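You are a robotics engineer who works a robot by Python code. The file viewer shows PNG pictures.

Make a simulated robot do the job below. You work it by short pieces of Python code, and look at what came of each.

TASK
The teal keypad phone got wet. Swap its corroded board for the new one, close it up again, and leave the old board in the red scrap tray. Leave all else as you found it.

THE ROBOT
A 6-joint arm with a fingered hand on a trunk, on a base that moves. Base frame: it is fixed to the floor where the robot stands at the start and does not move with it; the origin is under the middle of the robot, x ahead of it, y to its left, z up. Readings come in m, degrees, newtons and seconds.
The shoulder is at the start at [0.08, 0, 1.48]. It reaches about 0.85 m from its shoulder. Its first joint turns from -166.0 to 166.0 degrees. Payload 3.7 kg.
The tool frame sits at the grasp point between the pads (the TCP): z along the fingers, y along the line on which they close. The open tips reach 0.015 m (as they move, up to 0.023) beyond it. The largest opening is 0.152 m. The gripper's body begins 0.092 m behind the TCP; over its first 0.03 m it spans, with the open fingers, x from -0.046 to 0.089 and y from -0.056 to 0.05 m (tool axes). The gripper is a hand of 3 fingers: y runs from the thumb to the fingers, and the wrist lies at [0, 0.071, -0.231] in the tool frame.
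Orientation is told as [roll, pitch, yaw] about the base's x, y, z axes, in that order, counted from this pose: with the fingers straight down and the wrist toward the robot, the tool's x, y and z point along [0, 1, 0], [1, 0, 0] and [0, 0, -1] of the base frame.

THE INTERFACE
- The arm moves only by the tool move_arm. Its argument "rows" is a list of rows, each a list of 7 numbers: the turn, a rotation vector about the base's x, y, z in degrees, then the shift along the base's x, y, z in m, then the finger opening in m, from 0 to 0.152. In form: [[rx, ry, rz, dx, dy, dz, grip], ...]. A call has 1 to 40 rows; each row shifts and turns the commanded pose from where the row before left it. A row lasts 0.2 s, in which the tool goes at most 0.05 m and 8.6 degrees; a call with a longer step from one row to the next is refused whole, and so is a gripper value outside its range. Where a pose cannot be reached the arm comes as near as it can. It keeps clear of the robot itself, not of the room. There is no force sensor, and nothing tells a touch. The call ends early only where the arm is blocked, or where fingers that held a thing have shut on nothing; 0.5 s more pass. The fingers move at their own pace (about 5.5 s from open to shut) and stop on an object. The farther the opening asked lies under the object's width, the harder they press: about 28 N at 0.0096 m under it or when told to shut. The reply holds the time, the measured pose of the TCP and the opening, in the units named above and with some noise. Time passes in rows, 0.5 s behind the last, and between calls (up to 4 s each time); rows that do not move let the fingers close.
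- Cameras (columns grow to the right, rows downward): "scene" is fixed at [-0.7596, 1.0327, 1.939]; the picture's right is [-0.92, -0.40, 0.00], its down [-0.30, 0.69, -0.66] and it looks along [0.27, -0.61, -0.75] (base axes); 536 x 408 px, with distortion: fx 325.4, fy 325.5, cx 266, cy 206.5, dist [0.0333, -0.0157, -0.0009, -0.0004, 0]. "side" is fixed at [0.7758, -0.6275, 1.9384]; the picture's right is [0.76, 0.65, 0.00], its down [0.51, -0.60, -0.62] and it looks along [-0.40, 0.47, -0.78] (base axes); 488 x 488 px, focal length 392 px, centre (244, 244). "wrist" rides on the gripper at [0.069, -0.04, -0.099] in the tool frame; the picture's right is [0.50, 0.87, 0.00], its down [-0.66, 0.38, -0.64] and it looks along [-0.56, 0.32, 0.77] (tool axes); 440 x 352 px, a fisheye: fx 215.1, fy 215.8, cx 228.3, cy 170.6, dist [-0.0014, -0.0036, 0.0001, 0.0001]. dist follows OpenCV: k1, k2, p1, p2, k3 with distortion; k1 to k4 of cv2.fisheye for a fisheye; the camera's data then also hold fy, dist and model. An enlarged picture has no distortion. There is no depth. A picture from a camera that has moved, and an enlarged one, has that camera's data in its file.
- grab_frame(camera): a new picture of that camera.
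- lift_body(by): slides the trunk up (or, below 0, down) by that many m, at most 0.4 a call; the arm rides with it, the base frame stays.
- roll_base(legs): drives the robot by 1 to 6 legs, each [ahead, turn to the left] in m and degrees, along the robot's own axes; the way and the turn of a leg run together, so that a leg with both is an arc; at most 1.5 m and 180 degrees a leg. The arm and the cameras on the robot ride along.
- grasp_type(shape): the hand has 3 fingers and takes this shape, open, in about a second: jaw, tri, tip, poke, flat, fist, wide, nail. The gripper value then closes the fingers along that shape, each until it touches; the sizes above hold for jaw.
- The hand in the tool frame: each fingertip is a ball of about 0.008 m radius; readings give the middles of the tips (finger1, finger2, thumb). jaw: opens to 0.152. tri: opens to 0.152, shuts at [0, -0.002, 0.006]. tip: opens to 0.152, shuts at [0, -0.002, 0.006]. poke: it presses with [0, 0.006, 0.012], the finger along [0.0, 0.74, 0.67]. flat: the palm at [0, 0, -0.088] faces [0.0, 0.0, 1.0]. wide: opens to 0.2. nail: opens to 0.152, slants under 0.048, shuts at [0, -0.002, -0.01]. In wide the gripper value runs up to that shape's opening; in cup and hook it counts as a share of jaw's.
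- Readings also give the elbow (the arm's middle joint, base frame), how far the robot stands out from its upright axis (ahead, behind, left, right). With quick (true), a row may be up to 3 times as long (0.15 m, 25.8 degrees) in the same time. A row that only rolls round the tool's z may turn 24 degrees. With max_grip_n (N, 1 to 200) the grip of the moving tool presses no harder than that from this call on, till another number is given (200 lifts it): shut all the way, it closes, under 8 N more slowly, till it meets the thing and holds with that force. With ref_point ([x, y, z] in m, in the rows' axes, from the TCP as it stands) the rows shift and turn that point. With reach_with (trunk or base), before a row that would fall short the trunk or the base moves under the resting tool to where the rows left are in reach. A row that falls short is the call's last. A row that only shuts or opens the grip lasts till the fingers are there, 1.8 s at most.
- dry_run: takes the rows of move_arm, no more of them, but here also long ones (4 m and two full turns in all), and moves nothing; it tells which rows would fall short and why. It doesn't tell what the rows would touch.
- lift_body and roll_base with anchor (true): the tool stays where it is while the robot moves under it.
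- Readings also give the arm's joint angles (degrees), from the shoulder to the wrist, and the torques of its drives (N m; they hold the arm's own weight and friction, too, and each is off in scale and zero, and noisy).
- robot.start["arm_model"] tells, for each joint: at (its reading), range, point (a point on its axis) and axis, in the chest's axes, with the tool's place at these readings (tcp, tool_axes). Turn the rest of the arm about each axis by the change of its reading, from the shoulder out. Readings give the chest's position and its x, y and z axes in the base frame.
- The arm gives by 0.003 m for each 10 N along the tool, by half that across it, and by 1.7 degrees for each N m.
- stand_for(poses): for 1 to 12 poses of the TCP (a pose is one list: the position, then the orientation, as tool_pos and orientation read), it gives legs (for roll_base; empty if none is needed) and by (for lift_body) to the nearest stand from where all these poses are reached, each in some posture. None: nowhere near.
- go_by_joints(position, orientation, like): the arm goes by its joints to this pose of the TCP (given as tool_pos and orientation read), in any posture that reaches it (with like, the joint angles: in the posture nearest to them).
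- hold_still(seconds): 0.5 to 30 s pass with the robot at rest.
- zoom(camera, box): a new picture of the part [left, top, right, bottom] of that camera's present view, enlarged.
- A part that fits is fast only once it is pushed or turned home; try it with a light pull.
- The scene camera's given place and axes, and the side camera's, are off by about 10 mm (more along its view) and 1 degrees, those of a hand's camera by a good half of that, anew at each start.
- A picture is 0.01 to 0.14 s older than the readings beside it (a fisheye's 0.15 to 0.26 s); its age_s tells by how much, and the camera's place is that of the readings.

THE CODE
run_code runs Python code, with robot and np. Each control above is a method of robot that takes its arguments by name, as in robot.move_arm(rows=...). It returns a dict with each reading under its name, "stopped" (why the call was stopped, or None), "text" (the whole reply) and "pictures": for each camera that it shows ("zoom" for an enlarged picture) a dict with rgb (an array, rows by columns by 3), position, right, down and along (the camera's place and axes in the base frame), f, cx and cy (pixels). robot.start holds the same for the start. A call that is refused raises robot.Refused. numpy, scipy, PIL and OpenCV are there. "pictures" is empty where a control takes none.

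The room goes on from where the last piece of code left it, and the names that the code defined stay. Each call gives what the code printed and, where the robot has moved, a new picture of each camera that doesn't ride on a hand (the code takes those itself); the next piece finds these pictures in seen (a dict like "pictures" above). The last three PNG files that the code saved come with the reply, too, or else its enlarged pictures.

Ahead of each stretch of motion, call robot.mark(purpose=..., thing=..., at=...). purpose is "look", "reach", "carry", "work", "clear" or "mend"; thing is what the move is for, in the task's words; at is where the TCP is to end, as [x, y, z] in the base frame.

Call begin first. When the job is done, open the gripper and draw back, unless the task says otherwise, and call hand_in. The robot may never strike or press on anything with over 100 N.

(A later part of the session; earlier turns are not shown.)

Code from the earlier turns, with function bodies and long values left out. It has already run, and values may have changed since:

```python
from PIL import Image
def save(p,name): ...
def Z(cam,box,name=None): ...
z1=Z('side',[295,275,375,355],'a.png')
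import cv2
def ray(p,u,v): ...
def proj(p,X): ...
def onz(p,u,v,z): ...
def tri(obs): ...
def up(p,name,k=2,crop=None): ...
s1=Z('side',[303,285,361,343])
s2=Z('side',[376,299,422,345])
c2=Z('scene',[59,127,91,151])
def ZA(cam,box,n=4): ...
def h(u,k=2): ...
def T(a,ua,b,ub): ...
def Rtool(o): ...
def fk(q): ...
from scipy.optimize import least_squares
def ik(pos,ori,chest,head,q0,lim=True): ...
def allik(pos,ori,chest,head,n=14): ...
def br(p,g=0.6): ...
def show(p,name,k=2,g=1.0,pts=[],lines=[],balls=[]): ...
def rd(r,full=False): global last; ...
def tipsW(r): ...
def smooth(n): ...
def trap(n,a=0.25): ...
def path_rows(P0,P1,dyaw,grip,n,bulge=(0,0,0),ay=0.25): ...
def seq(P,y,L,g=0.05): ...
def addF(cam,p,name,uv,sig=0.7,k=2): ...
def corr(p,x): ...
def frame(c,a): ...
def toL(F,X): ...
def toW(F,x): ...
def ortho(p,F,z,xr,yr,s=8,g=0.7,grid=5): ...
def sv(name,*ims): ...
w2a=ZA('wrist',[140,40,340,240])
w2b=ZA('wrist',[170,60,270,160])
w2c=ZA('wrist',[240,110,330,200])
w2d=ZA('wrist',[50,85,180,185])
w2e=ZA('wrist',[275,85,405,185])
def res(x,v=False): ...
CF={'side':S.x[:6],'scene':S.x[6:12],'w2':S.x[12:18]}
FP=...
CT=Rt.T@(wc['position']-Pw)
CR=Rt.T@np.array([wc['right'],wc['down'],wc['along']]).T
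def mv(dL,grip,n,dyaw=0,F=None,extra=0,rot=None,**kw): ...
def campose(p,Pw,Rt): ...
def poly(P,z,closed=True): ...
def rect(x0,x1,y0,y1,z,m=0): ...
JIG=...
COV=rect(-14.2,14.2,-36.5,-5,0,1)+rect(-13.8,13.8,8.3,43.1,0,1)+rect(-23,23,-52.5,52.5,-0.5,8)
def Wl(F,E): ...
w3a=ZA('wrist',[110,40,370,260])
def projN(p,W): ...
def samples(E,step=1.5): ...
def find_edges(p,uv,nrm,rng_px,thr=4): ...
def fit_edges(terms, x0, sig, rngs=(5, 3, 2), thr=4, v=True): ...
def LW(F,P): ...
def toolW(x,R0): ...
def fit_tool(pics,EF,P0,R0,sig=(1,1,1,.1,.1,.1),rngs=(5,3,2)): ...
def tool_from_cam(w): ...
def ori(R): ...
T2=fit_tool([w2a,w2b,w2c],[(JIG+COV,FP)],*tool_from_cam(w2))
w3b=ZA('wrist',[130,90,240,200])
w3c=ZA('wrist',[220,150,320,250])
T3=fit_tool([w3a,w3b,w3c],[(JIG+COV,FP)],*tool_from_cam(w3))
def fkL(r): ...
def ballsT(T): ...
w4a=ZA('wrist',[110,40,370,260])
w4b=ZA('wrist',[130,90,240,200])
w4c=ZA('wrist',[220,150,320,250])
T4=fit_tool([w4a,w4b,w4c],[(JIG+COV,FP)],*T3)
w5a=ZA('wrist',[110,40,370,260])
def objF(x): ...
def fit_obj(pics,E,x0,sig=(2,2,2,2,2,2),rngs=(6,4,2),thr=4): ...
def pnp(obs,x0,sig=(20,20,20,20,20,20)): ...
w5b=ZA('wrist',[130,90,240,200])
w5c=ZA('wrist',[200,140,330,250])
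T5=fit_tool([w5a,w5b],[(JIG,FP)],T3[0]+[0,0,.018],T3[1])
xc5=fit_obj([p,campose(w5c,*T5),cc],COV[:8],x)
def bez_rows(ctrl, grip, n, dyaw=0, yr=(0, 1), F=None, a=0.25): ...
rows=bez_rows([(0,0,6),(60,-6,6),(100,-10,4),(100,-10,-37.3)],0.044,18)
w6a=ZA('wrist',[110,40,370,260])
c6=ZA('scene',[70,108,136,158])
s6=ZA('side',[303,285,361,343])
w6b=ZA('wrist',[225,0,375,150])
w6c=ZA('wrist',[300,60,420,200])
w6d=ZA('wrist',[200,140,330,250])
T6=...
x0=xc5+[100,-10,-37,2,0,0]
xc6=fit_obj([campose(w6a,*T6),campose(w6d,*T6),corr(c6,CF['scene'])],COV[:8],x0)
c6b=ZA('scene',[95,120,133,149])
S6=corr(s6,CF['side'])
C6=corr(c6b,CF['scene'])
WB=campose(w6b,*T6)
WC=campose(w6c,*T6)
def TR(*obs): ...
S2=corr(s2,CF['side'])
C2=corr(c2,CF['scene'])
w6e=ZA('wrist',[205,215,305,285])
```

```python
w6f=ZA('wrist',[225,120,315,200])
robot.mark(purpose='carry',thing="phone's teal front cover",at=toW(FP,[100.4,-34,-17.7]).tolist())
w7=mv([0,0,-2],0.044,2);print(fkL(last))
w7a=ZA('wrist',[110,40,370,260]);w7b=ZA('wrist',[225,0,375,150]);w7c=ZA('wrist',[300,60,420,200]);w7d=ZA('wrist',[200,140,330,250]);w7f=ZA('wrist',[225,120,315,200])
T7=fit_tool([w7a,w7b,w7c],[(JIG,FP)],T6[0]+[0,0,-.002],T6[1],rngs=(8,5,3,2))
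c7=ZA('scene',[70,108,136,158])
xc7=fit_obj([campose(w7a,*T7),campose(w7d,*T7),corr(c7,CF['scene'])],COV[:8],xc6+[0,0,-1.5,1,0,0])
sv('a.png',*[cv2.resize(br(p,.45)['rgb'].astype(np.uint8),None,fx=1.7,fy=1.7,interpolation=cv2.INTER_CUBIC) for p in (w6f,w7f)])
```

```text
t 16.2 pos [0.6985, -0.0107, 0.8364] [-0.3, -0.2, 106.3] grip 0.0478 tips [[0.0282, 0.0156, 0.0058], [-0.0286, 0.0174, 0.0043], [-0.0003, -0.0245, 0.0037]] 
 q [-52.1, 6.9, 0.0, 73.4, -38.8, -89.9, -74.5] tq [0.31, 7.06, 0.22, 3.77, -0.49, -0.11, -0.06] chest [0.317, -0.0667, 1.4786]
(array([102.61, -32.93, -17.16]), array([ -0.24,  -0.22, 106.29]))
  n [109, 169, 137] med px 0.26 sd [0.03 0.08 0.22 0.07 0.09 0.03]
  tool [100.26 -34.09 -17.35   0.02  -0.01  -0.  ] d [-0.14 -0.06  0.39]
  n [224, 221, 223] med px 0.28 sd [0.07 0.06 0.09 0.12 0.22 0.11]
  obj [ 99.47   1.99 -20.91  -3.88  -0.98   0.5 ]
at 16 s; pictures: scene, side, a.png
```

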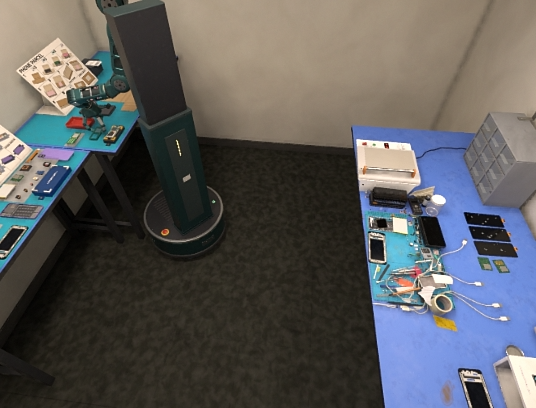

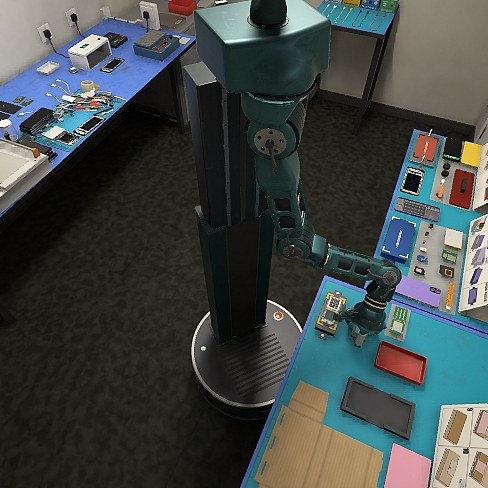

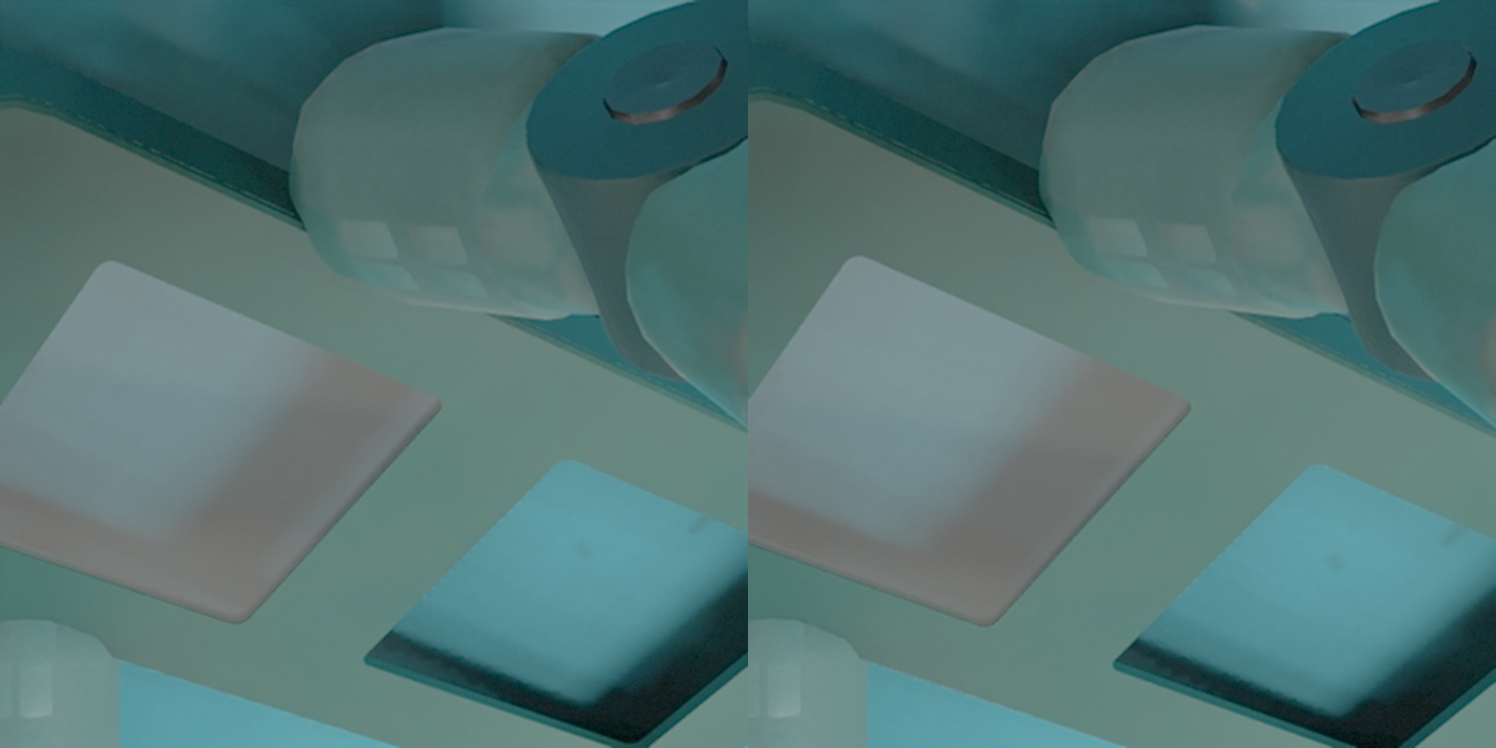

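```python
robot.mark(purpose='clear',thing="phone's teal front cover",at=toW(FP,[90,-34,30]).tolist())
rows=[[0,0,0,0,0,0,0.064]]+bez_rows([(0,0,30),(-10,0,47.5)],0.064,7)
w8=rd(robot.move_arm(rows=rows))
robot.mark(purpose='reach',thing="phone's display",at=toW(FP,[0,-33,10]).tolist())
w8=rd(robot.grasp_type(shape='nail'),True)
c8=ZA('scene',[70,100,136,150]);show(c8,'b.png',g=.6)
show(w8,'a.png',k=2.5,g=.7)
```

```text
t 19.0 pos [0.6889, -0.012, 0.8828] [-0.3, -0.1, 106.3] grip 0.065 tips [[0.0351, 0.0201, 0.0059], [-0.0346, 0.0198, 0.0058], [-0.0003, -0.0396, 0.0057]] 
 q [-52.6, 3.3, 0.0, 88.4, -39.4, -99.1, -81.4] tq [-0.05, 6.28, 0.16, 3.79, -0.46, -0.13, -0.03] chest [0.317, -0.0667, 1.4786]
clock: 19.9
tool_pos: [0.6891, -0.0118, 0.8827]
orientation: [-0.3, -0.2, 106.2]
grip_width: 0.1424
shape: nail
fingertips: [[0.072, 0.0425, 0.0059], [-0.0719, 0.0406, 0.006], [-0.0004, -0.0826, 0.0064]]
joint angles: [-52.6, 3.4, 0.0, 88.4, -39.4, -99.1, -81.3]
joint torques: [0.34, 6.63, 0.4, 3.92, -0.51, -0.01, -0.1]
elbow: [0.4397, -0.0726, 1.138]
trunk travel left (down, up): [-0.84, 0.0]
robot x, y, heading: [0.316, -0.0658, -23.8]
stands out: [0.385, 0.268, 0.314, 0.304]
chest position: [0.317, -0.0666, 1.4786]
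chest axes: [[0.914, -0.4058, 0.0], [0.4058, 0.914, -0.0001], [0.0, 0.0001, 1.0]]
at 20 s; pictures: scene, side, b.png, a.png
```

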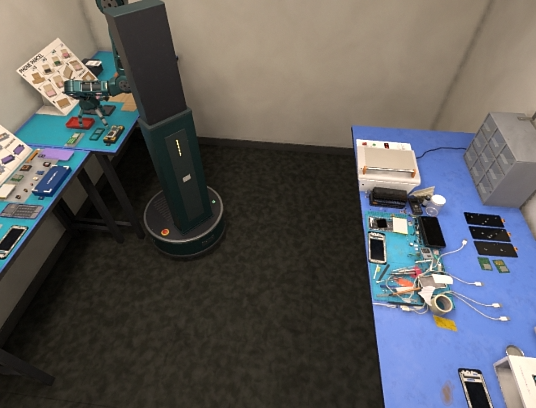

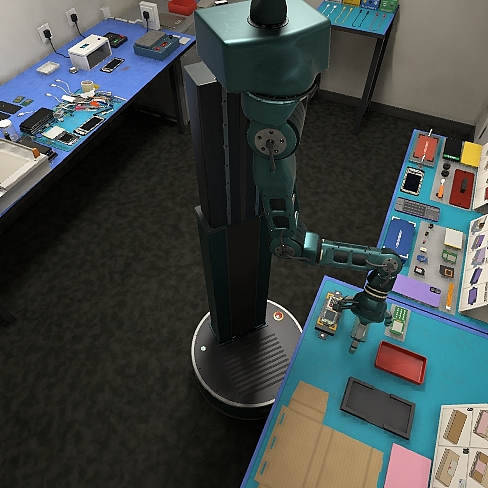

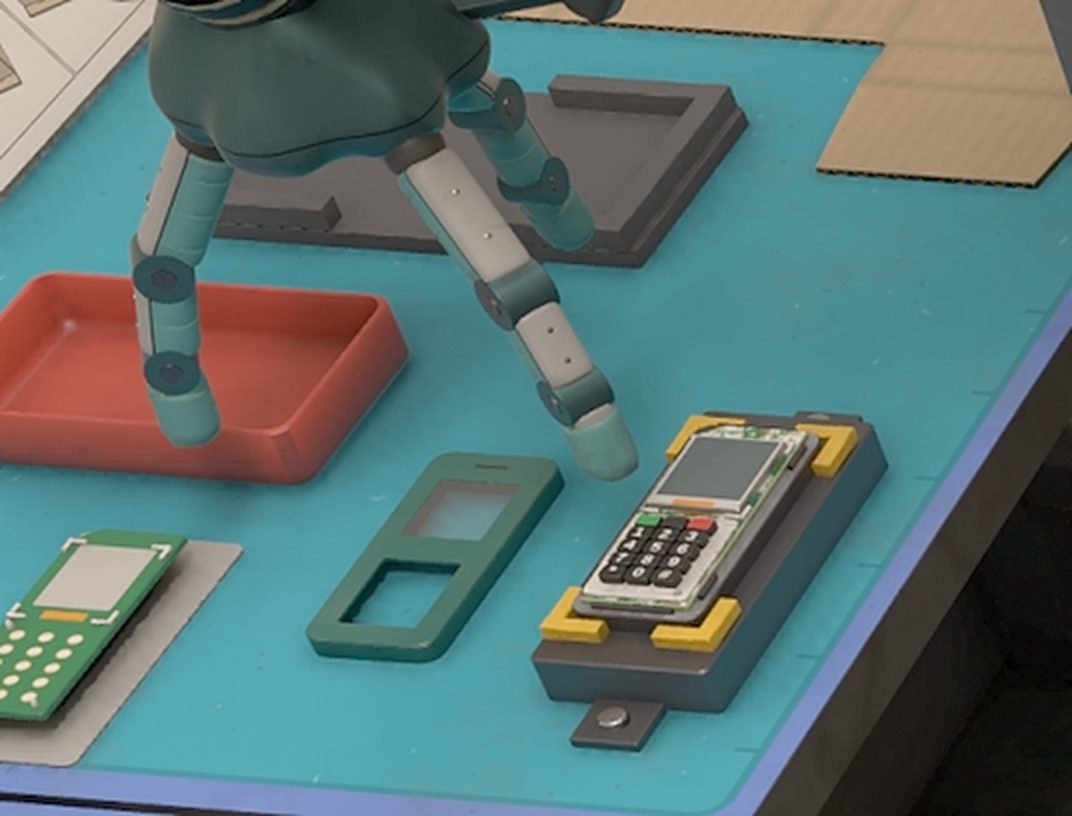

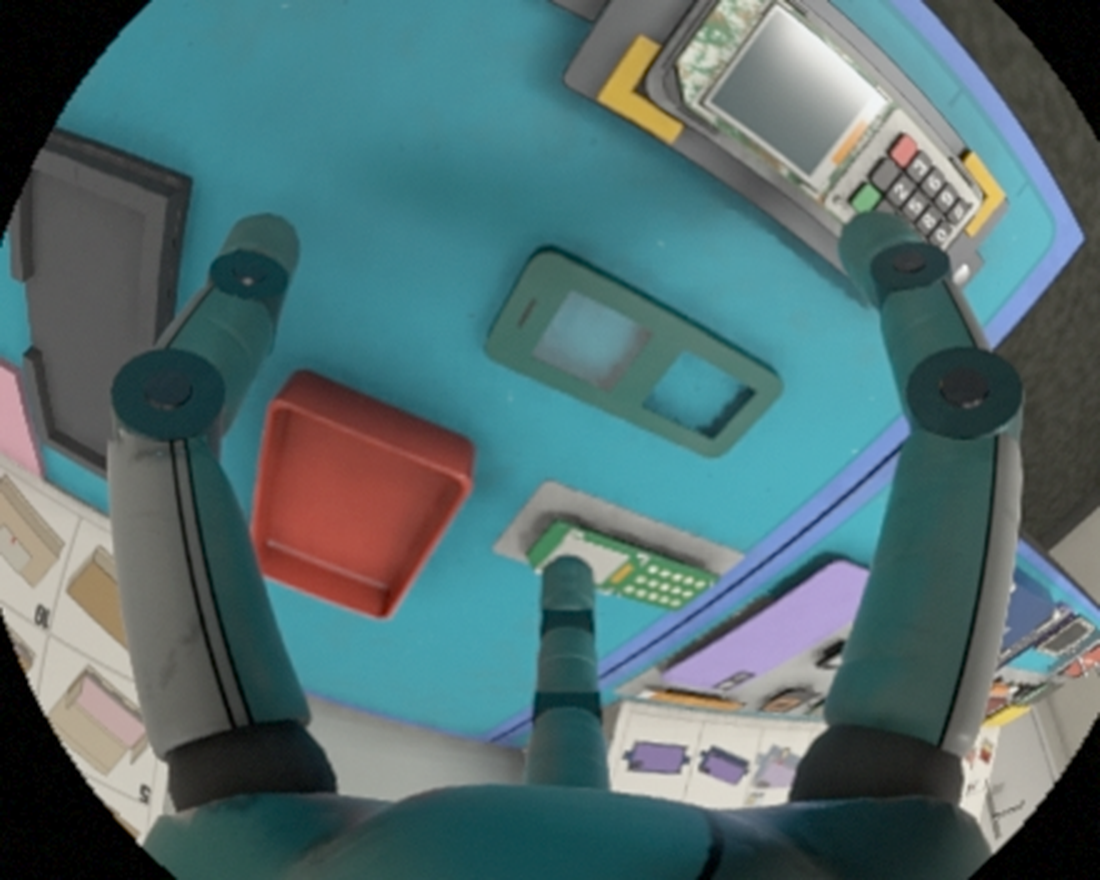

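```python
w8a=ZA('wrist',[220,0,420,140]);w8b=ZA('wrist',[250,0,360,90]);w8c=ZA('wrist',[315,30,410,120]);w8d=ZA('wrist',[190,90,320,190])
T8=fit_tool([w8a,w8b,w8c],[(JIG,FP)],T7[0]+FP[1]@np.array([-10,0,47.3])/1000,T7[1],rngs=(8,5,3,2))
xc8=fit_obj([campose(w8d,*T8),corr(c8,CF['scene'])],COV[:8],[99.5,2,-24.5,0,0,0.5])
robot.mark(purpose='reach',thing="phone's display",at=toW(FP,[0,-33,22]).tolist())
rows=bez_rows([(-60,1,0),(-90,1,-8)],0.044,16)
w9=rd(robot.move_arm(rows=rows,max_grip_n=5));print(fkL(last))
w9a=ZA('wrist',[110,40,370,260]);show(w9a,'a.png',k=2.5,g=.6)
c9=ZA('scene',[88,110,140,150]);show(c9,'b.png',g=.6)
show(w8a,'c.png',k=2.5,g=.8)
```

```text
n [413, 132, 149] med px 0.26 sd [0.08 0.11 0.21 0.07 0.09 0.04]
  tool [ 89.79 -33.35  29.9   -0.04  -0.03   0.02] d [-0.46  0.73 -0.05]
  n [224, 224] med px 0.25 sd [0.07 0.07 0.11 0.17 0.3  0.13]
  obj [ 99.23   2.82 -24.59  -0.05  -0.47   0.52]
t 25.4 pos [0.6027, -0.0385, 0.8754] [-0.3, -0.2, 106.2] grip 0.0423 tips [[0.0262, 0.0152, -0.0096], [-0.026, 0.0151, -0.0094], [0.0, -0.0296, -0.0096]] 
 q [-57.5, -11.2, 0.0, 101.7, -38.6, -101.2, -76.7] tq [0.08, 2.33, 0.28, 4.13, -0.45, -0.03, -0.04] chest [0.317, -0.0667, 1.4786]
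(array([  1.54, -32.17,  21.76]), array([ -0.25,  -0.2 , 106.33]))
at 25 s; pictures: scene, side, a.png, b.png, c.png
```

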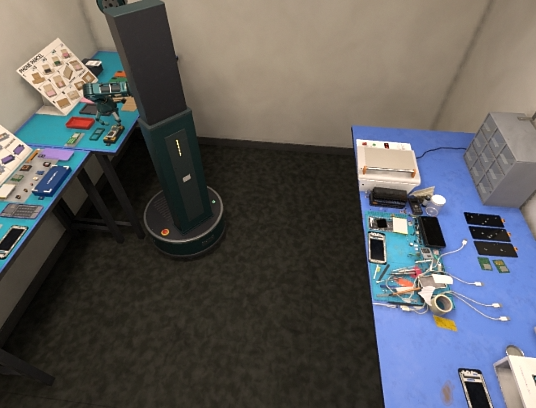

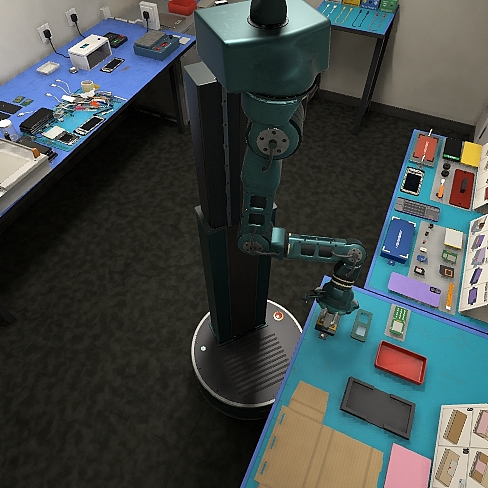

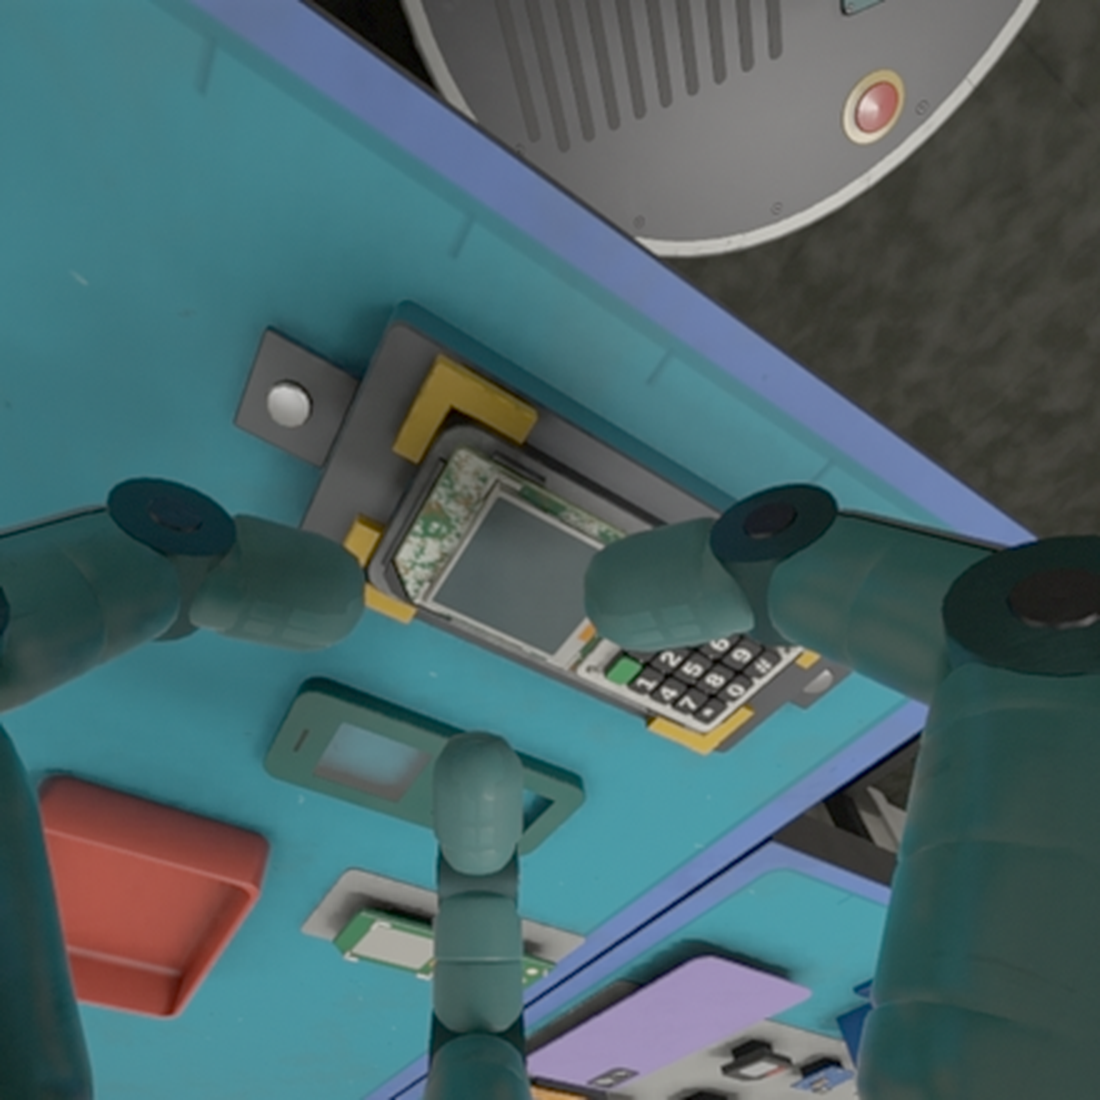

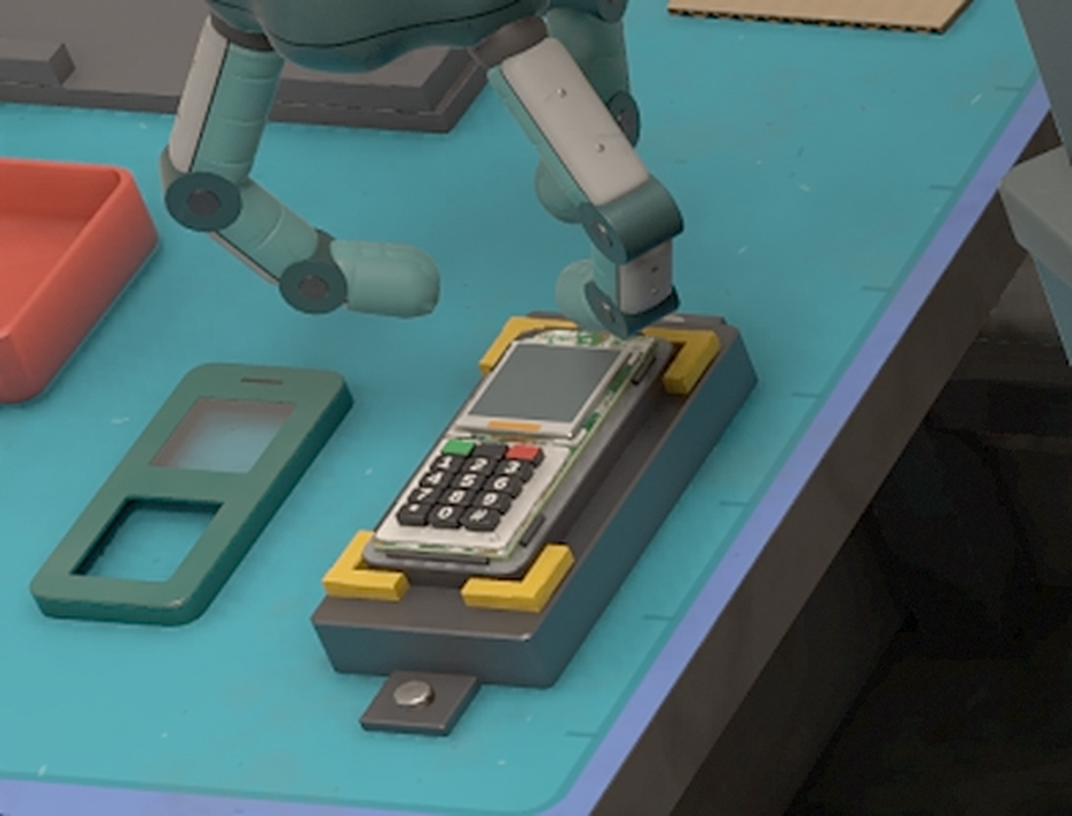

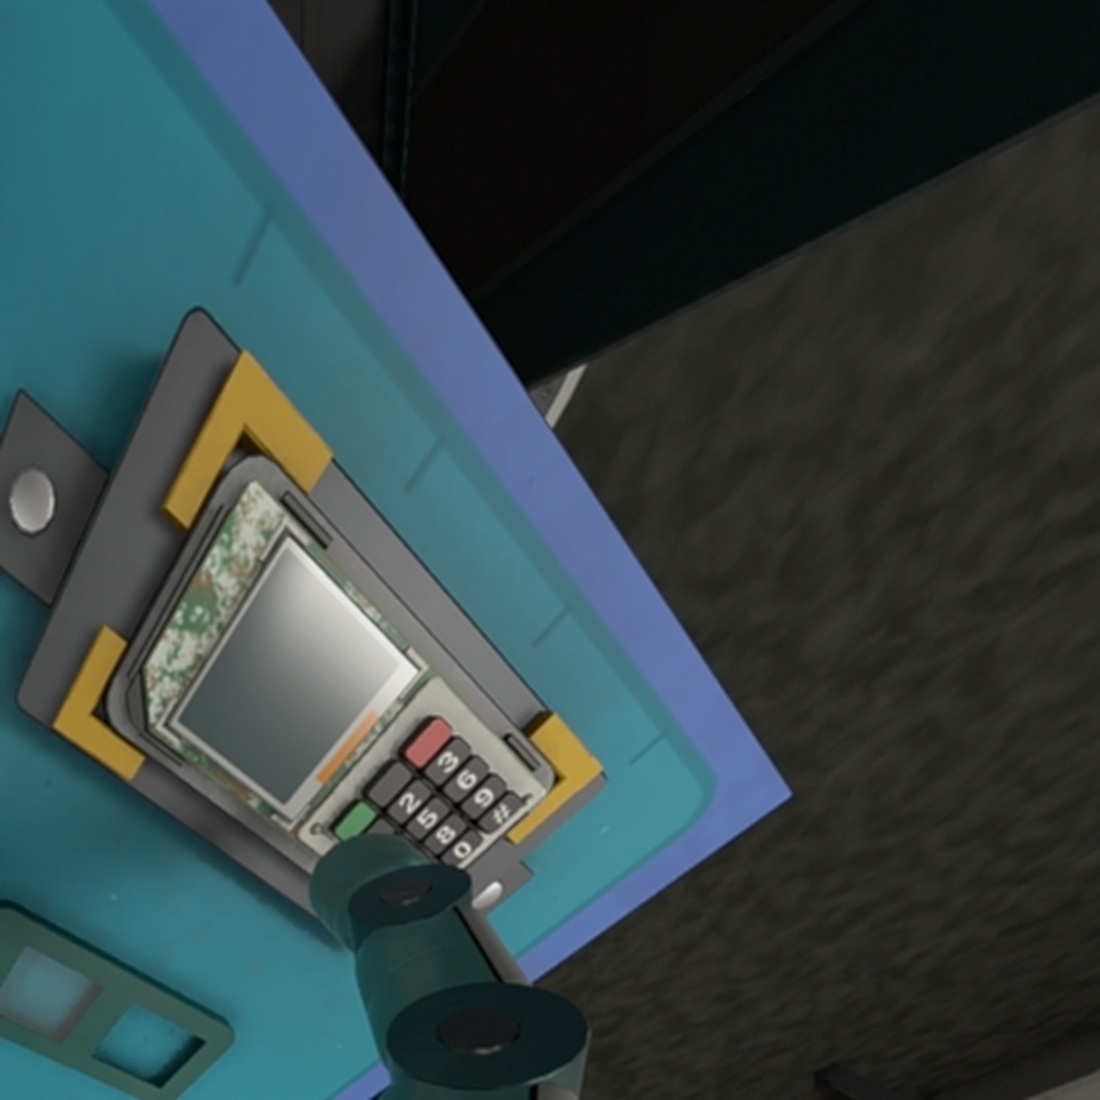

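```python
w9b=ZA('wrist',[140,90,250,200]);w9c=ZA('wrist',[220,130,320,230]);w9d=ZA('wrist',[195,185,265,255])
T9=fit_tool([w9a,w9b,w9c],[(JIG,FP)],T8[0]+FP[1]@np.array([-90,1,-8])/1000,T8[1],rngs=(8,5,3,2))
def rs(p,k=1.5,g=.45): return cv2.resize(br(p,g)['rgb'].astype(np.uint8),None,fx=k,fy=k,interpolation=cv2.INTER_CUBIC)
sv('a.png',rs(w9b,1.3),rs(w9c,1.3),rs(w9d,1.3))
c9b=ZA('scene',[96,118,116,133],8);show(corr(c9b,CF['scene']),'b.png',g=.6,balls=ballsT(T9))
s9=ZA('side',[303,285,361,343],8);show(corr(s9,CF['side']),'c.png',g=.6,balls=ballsT(T9))
```

```text
n [379, 124, 97] med px 0.49 sd [0.09 0.06 0.16 0.07 0.09 0.05]
  tool [  2.21 -32.66  21.26   0.01   0.03   0.03] d [ 2.42 -0.3  -0.64]
at 25 s; pictures: a.png, b.png, c.png
```

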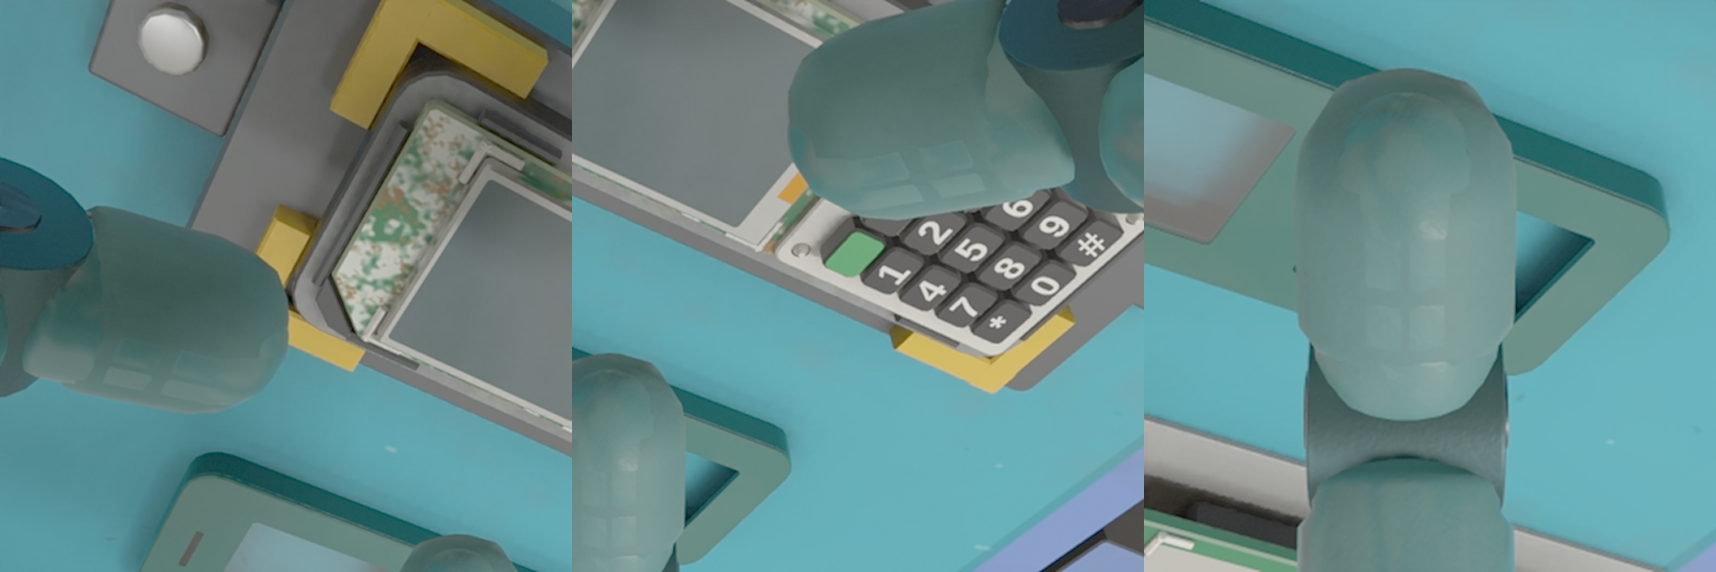

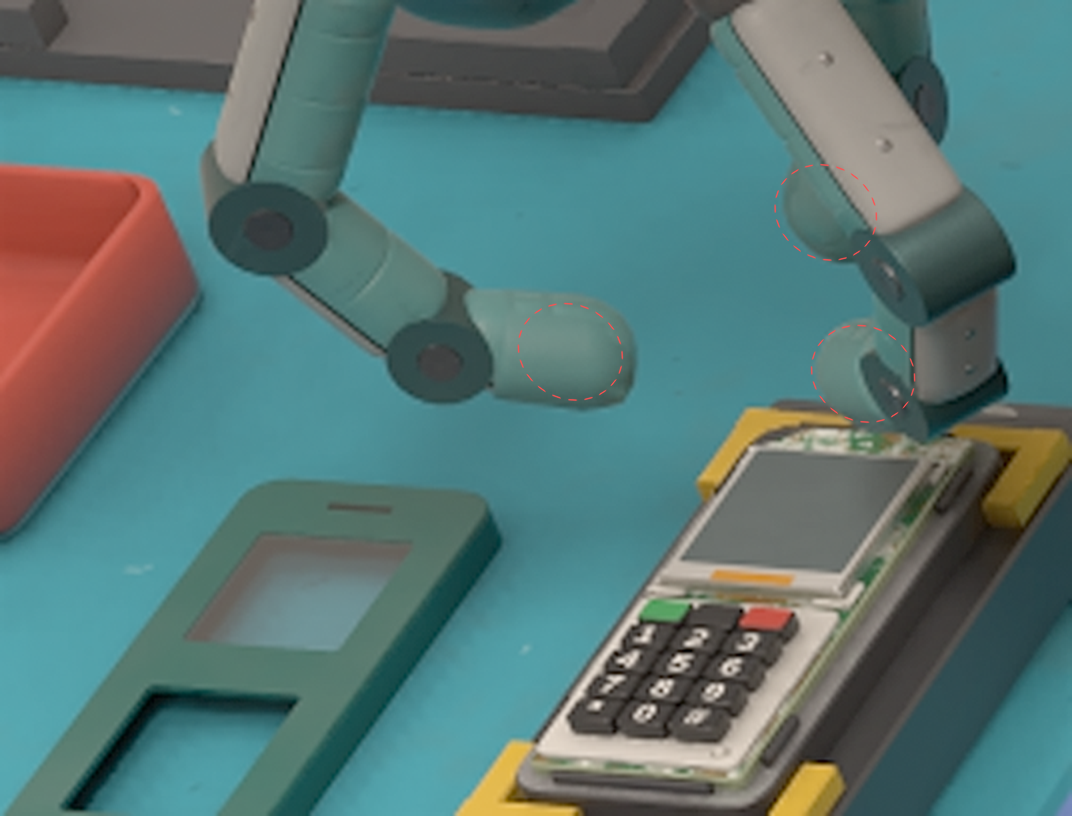

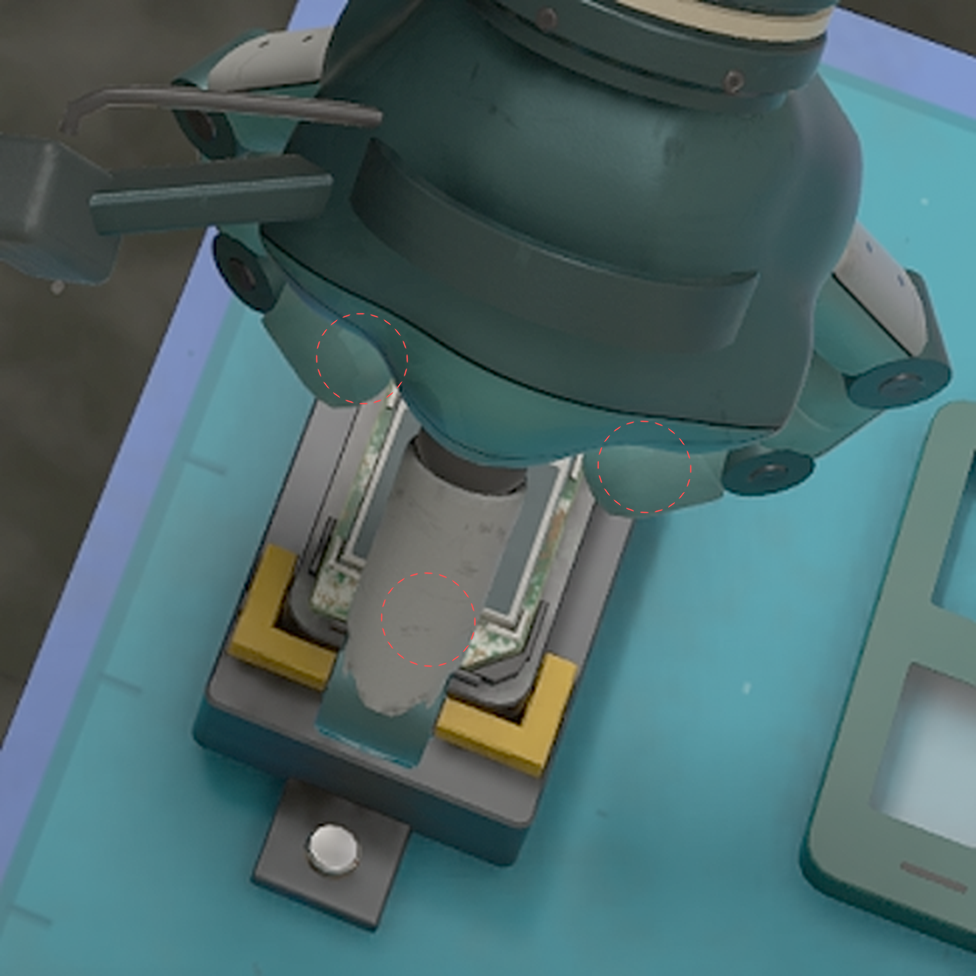

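```python
show(campose(w9b,*T9),'b.png',g=.5,lines=Wl(FP,JIG))
tiles=[corr(ZA('side',[x,y,x+80,y+80],6),CF['side']) for x,y in [(285,265),(355,275),(265,335),(335,335),(400,320)]]
XR=(-60,300);YR=(-200,130);SC=3
mos=np.zeros(((YR[1]-YR[0])*SC,(XR[1]-XR[0])*SC,3),np.uint8)
for t in tiles:
    o=ortho(t,FP,-32,XR,YR,SC,1.0,0);m=cv2.erode((o.sum(2)>0).astype(np.uint8),np.ones((7,7)))>0
    m&=mos.sum(2)==0;mos[m]=o[m]
g=mos.astype(np.float32).mean(2);dog=cv2.GaussianBlur(g,(0,0),1.5)-cv2.GaussianBlur(g,(0,0),6)
Image.fromarray(np.clip(128+dog*25,0,255).astype(np.uint8)).save('a.png')
o=ortho(campose(w9a,*T9),FP,-32,XR,YR,SC,1.0,0);g=o.astype(np.float32).mean(2);dog2=cv2.GaussianBlur(g,(0,0),1.5)-cv2.GaussianBlur(g,(0,0),6)
Image.fromarray(np.clip(128+np.stack([dog,dog2,dog2],-1)*25,0,255).astype(np.uint8)).save('c.png')
```

```text
at 25 s; pictures: b.png, a.png, c.png
```

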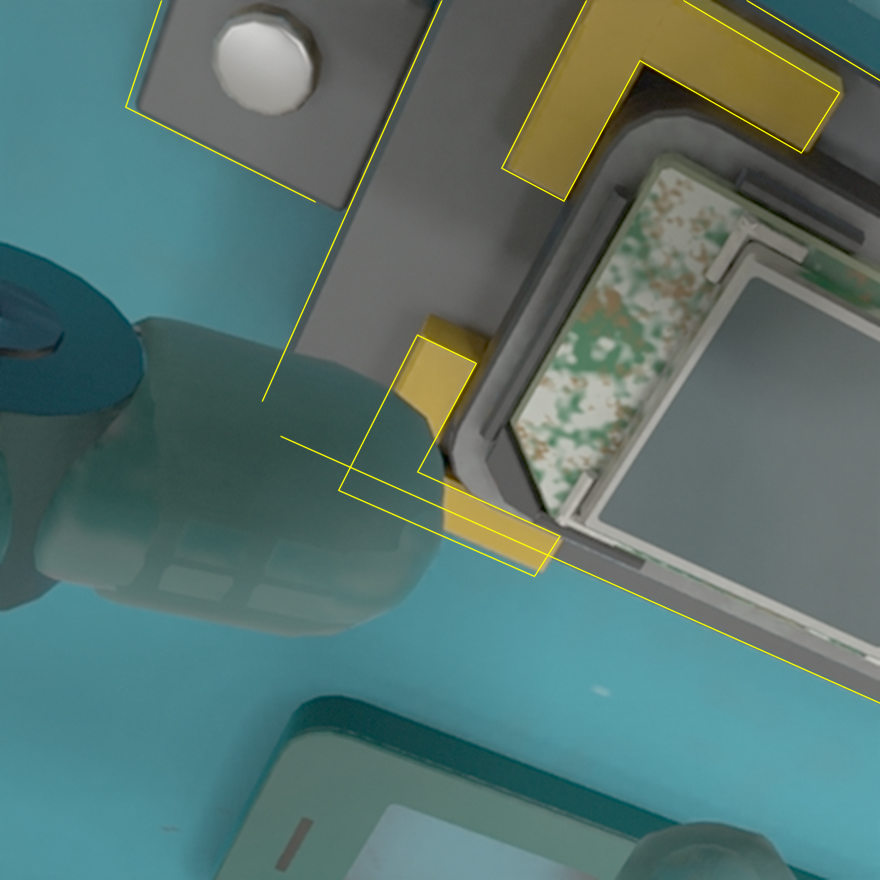

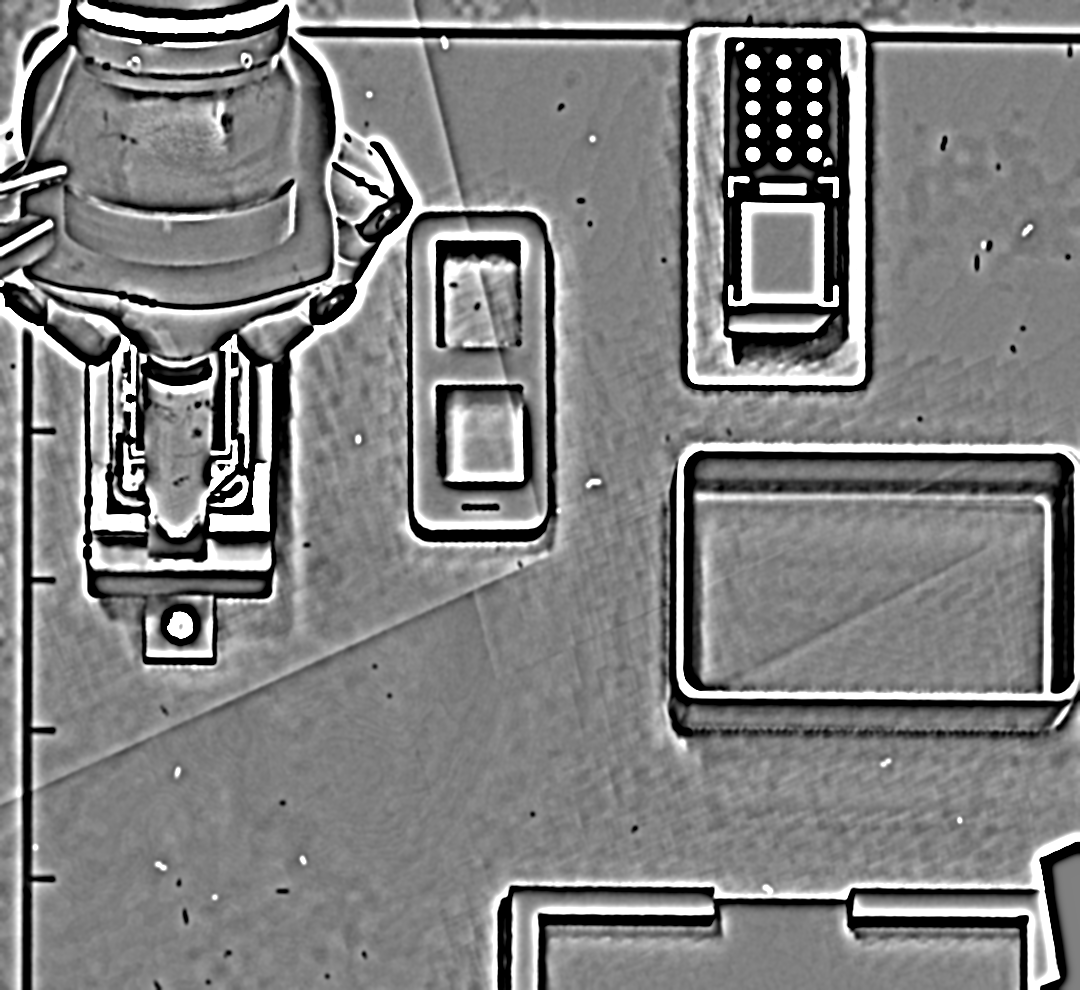

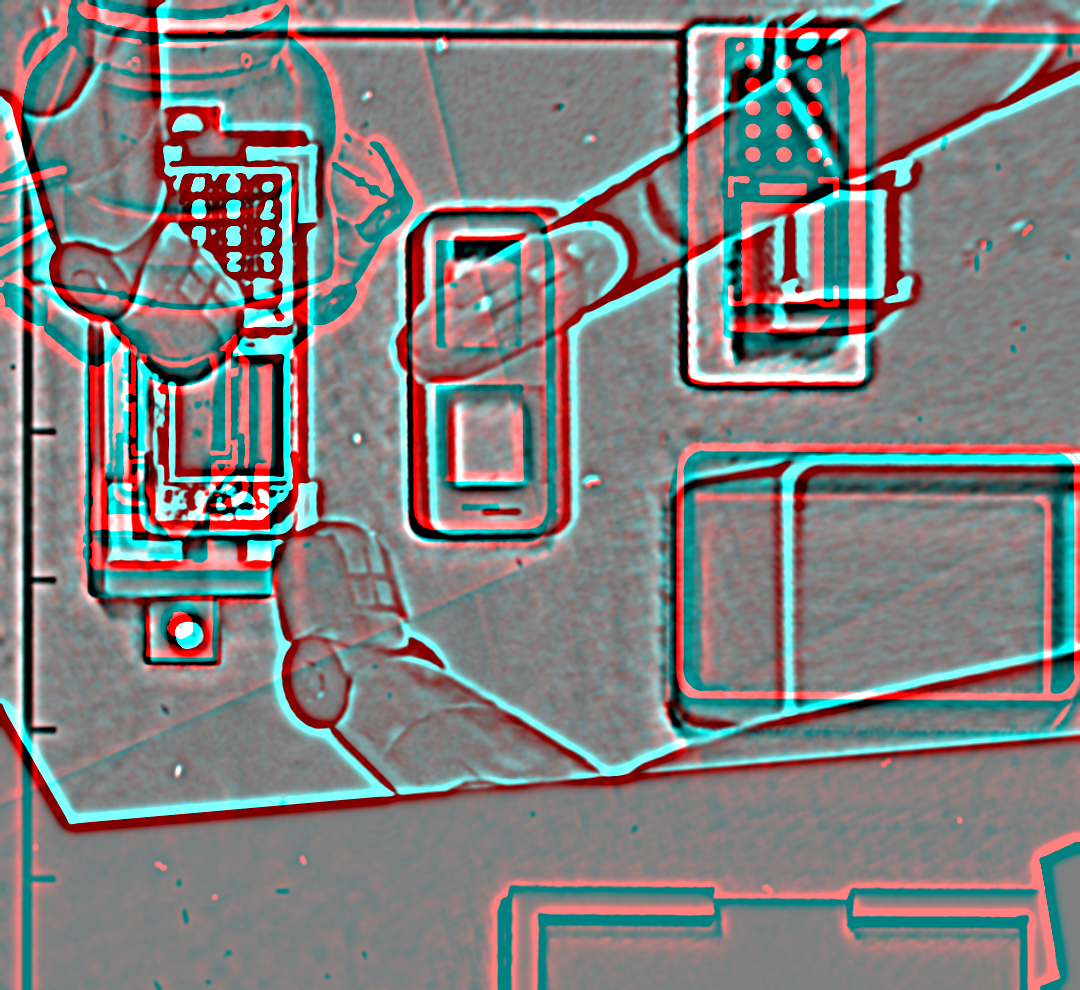

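```python
px=[(369,94),(444,42),(592,139),(358,439),(593,483),(177,772),(160,865),(303,859),(214,897),(885,763),(959,820),(1027,230),(984,245),(561,106),(581,200),(590,224),(664,259),(306,545),(374,666),(389,695),(165,710),(282,802),(283,890),(179,883),(185,916),(533,814),(635,828),(943,143),(977,262),(1013,349),(1023,328),(920,419),(1067,256)]
LM0=[np.array([-60+u/3,130-v/3,-32]) for u,v in px]+[np.array([x,y,-32.]) for x,y in [(-29.5,99.4),(-42,86),(-42,36.3),(-42,-13.3),(-42,-63.1),(-42,-113),(-42,-162.7)]]
PS_=5
def patch(p,L,half):
    a=np.arange(-half*PS_,half*PS_+1)/PS_;X,Y=np.meshgrid(a,a)
    W=LW(FP,np.c_[X.ravel()+L[0],Y.ravel()+L[1],np.full(X.size,L[2])])
    if ((W-p['position'])@p['along']).min()<.02: return None
    uv=projN(p,W);H,Wd=p['rgb'].shape[:2]
    if uv.min()<1 or uv[:,0].max()>Wd-2 or uv[:,1].max()>H-2: return None
    if 'gray' not in p: p['gray']=np.log(p['rgb'].mean(2)+5).astype(np.float32)
    g=cv2.remap(p['gray'],uv[:,0].reshape(X.shape).astype(np.float32),uv[:,1].reshape(X.shape).astype(np.float32),cv2.INTER_CUBIC)
    return (cv2.GaussianBlur(g,(0,0),.5*PS_)-cv2.GaussianBlur(g,(0,0),1.2*PS_))[PS_:-PS_,PS_:-PS_]
def match(p,L,ref,srch=2,thr=.8):
    g=patch(p,L,4+srch)
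    if g is None: return None
    c=cv2.matchTemplate(g,ref,cv2.TM_CCOEFF_NORMED);i,j=np.unravel_index(c.argmax(),c.shape)
    if c[i,j]<thr or min(i,j)==0 or max(i,j)==len(c)-1: return None
    amp=g[i:i+len(ref),j:j+len(ref)].std()/ref.std()
    if amp>2.2 or amp<.25: return None
    sp=lambda a,b,d:.5*(a-d)/(a-2*b+d)
    o=np.array([j+sp(*c[i,j-1:j+2]),i+sp(*c[i-1:i+2,j])])/PS_-srch
    return L+[o[0],o[1],0],c[i,j]
srcs=[corr(z1,CF['side']),corr(s1,CF['side']),S6]
REF={};LM={}
for i,L in enumerate(LM0):
    for p in (srcs[::-1]+tiles if (L[0]<0 and L[1]>0) else tiles):
        g=patch(p,L,4)
        if g is not None: REF[i]=g;LM[i]=L.copy();break
print(len(REF),len(LM0))
def observe(pics,T,srch=2):
    obs={}
    for p in pics:
        q=campose(p,*T)
        for i in REF:
            m=match(q,LM[i],REF[i],srch)
            if m:
                d=toW(FP,m[0])-q['position'];c=(T[1]@CR).T@d;c/=np.linalg.norm(c)
                obs.setdefault(i,[]).append((c,p['f']))
    return {i:(lambda v:v/np.linalg.norm(v))(sum(c*f for c,f in o)) for i,o in obs.items()}
def wide(n=3): return [ZA('wrist',b,n) for b in ([150,20,310,140],[90,30,210,150],[140,130,260,250],[200,150,330,270],[270,30,390,150])]
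w9w=wide()
ST={2:([w2a,w2b,w2c,w2d,w2e],T2),3:([w3a,w3b,w3c],T3),4:([w4a,w4b,w4c],T4),5:([w5a,w5b,w5c],T5),6:([w6a,w6b,w6c,w6d,w6e,w6f],T6),7:([w7a,w7b,w7c,w7d,w7f],T7),8:([w8a,w8b,w8c,w8d],T8),9:([w9a,w9b,w9c,w9d]+w9w,T9)}
OB={k:observe(*v) for k,v in ST.items()}
def lm_res(ob,T,LMs):
    C=T[0]+T[1]@CT;R=T[1]@CR;o=[]
    for i,c in ob.items():
        d=toW(FP,LMs[i])-C;D=np.linalg.norm(d);o.append((R.T@d/D-c)/np.hypot(.0004,.00008/D))
    return np.concatenate(o) if o else np.zeros(0)
rob=lambda e,c=2:np.sign(e)*c*np.sqrt(np.log1p((e/c)**2))
for k,(pics,T_) in ST.items():
    x0=np.r_[toL(FP,T_[0]),0,0,0]
    S=least_squares(lambda x:np.r_[rob(lm_res(OB[k],toolW(x,T_[1]),LM)),(x-x0)/[3,3,3,.5,.5,.5]],x0)
    print(k,list(OB[k]),(S.x-x0).round(2),round(S.cost,1))
```

```text
40 40
2 [0, 1, 2, 3, 4, 13, 20, 36, 37, 5, 7, 21, 22] [-0.18 -0.03  1.14  0.06  0.29 -0.24] 7.0
3 [0, 1, 3, 4, 13, 20, 36, 37] [-0.24 -0.    0.51  0.14  0.03 -0.18] 7.2
4 [0, 1, 3, 4, 13, 20, 36, 37] [-0.13  0.04  0.28  0.22  0.01 -0.18] 6.3
5 [1, 4, 13, 20, 36, 37, 38, 2] [-0.11  0.22  0.28  0.04  0.04 -0.19] 5.7
6 [2, 13, 14, 15, 16, 17, 18, 19, 27] [-0.54 -0.25 -0.27  0.03  0.13 -0.17] 6.2
7 [2, 4, 13, 14, 15, 17, 18, 19, 16] [-0.52 -0.23 -0.27  0.09  0.19 -0.14] 5.7
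8 [0, 3, 17, 33, 34, 35, 36, 37, 2, 4, 13, 14, 15, 16] [-0.08 -0.44 -1.03  0.33  0.17 -0.2 ] 15.6
9 [0, 1, 2, 3, 4, 5, 13, 20, 36, 37, 38, 7, 21] [-0.26 -0.4   0.89 -0.01  0.04 -0.3 ] 13.0
at 25 s; pictures: 333_zoom.png, 334_zoom.png, 335_zoom.png
```

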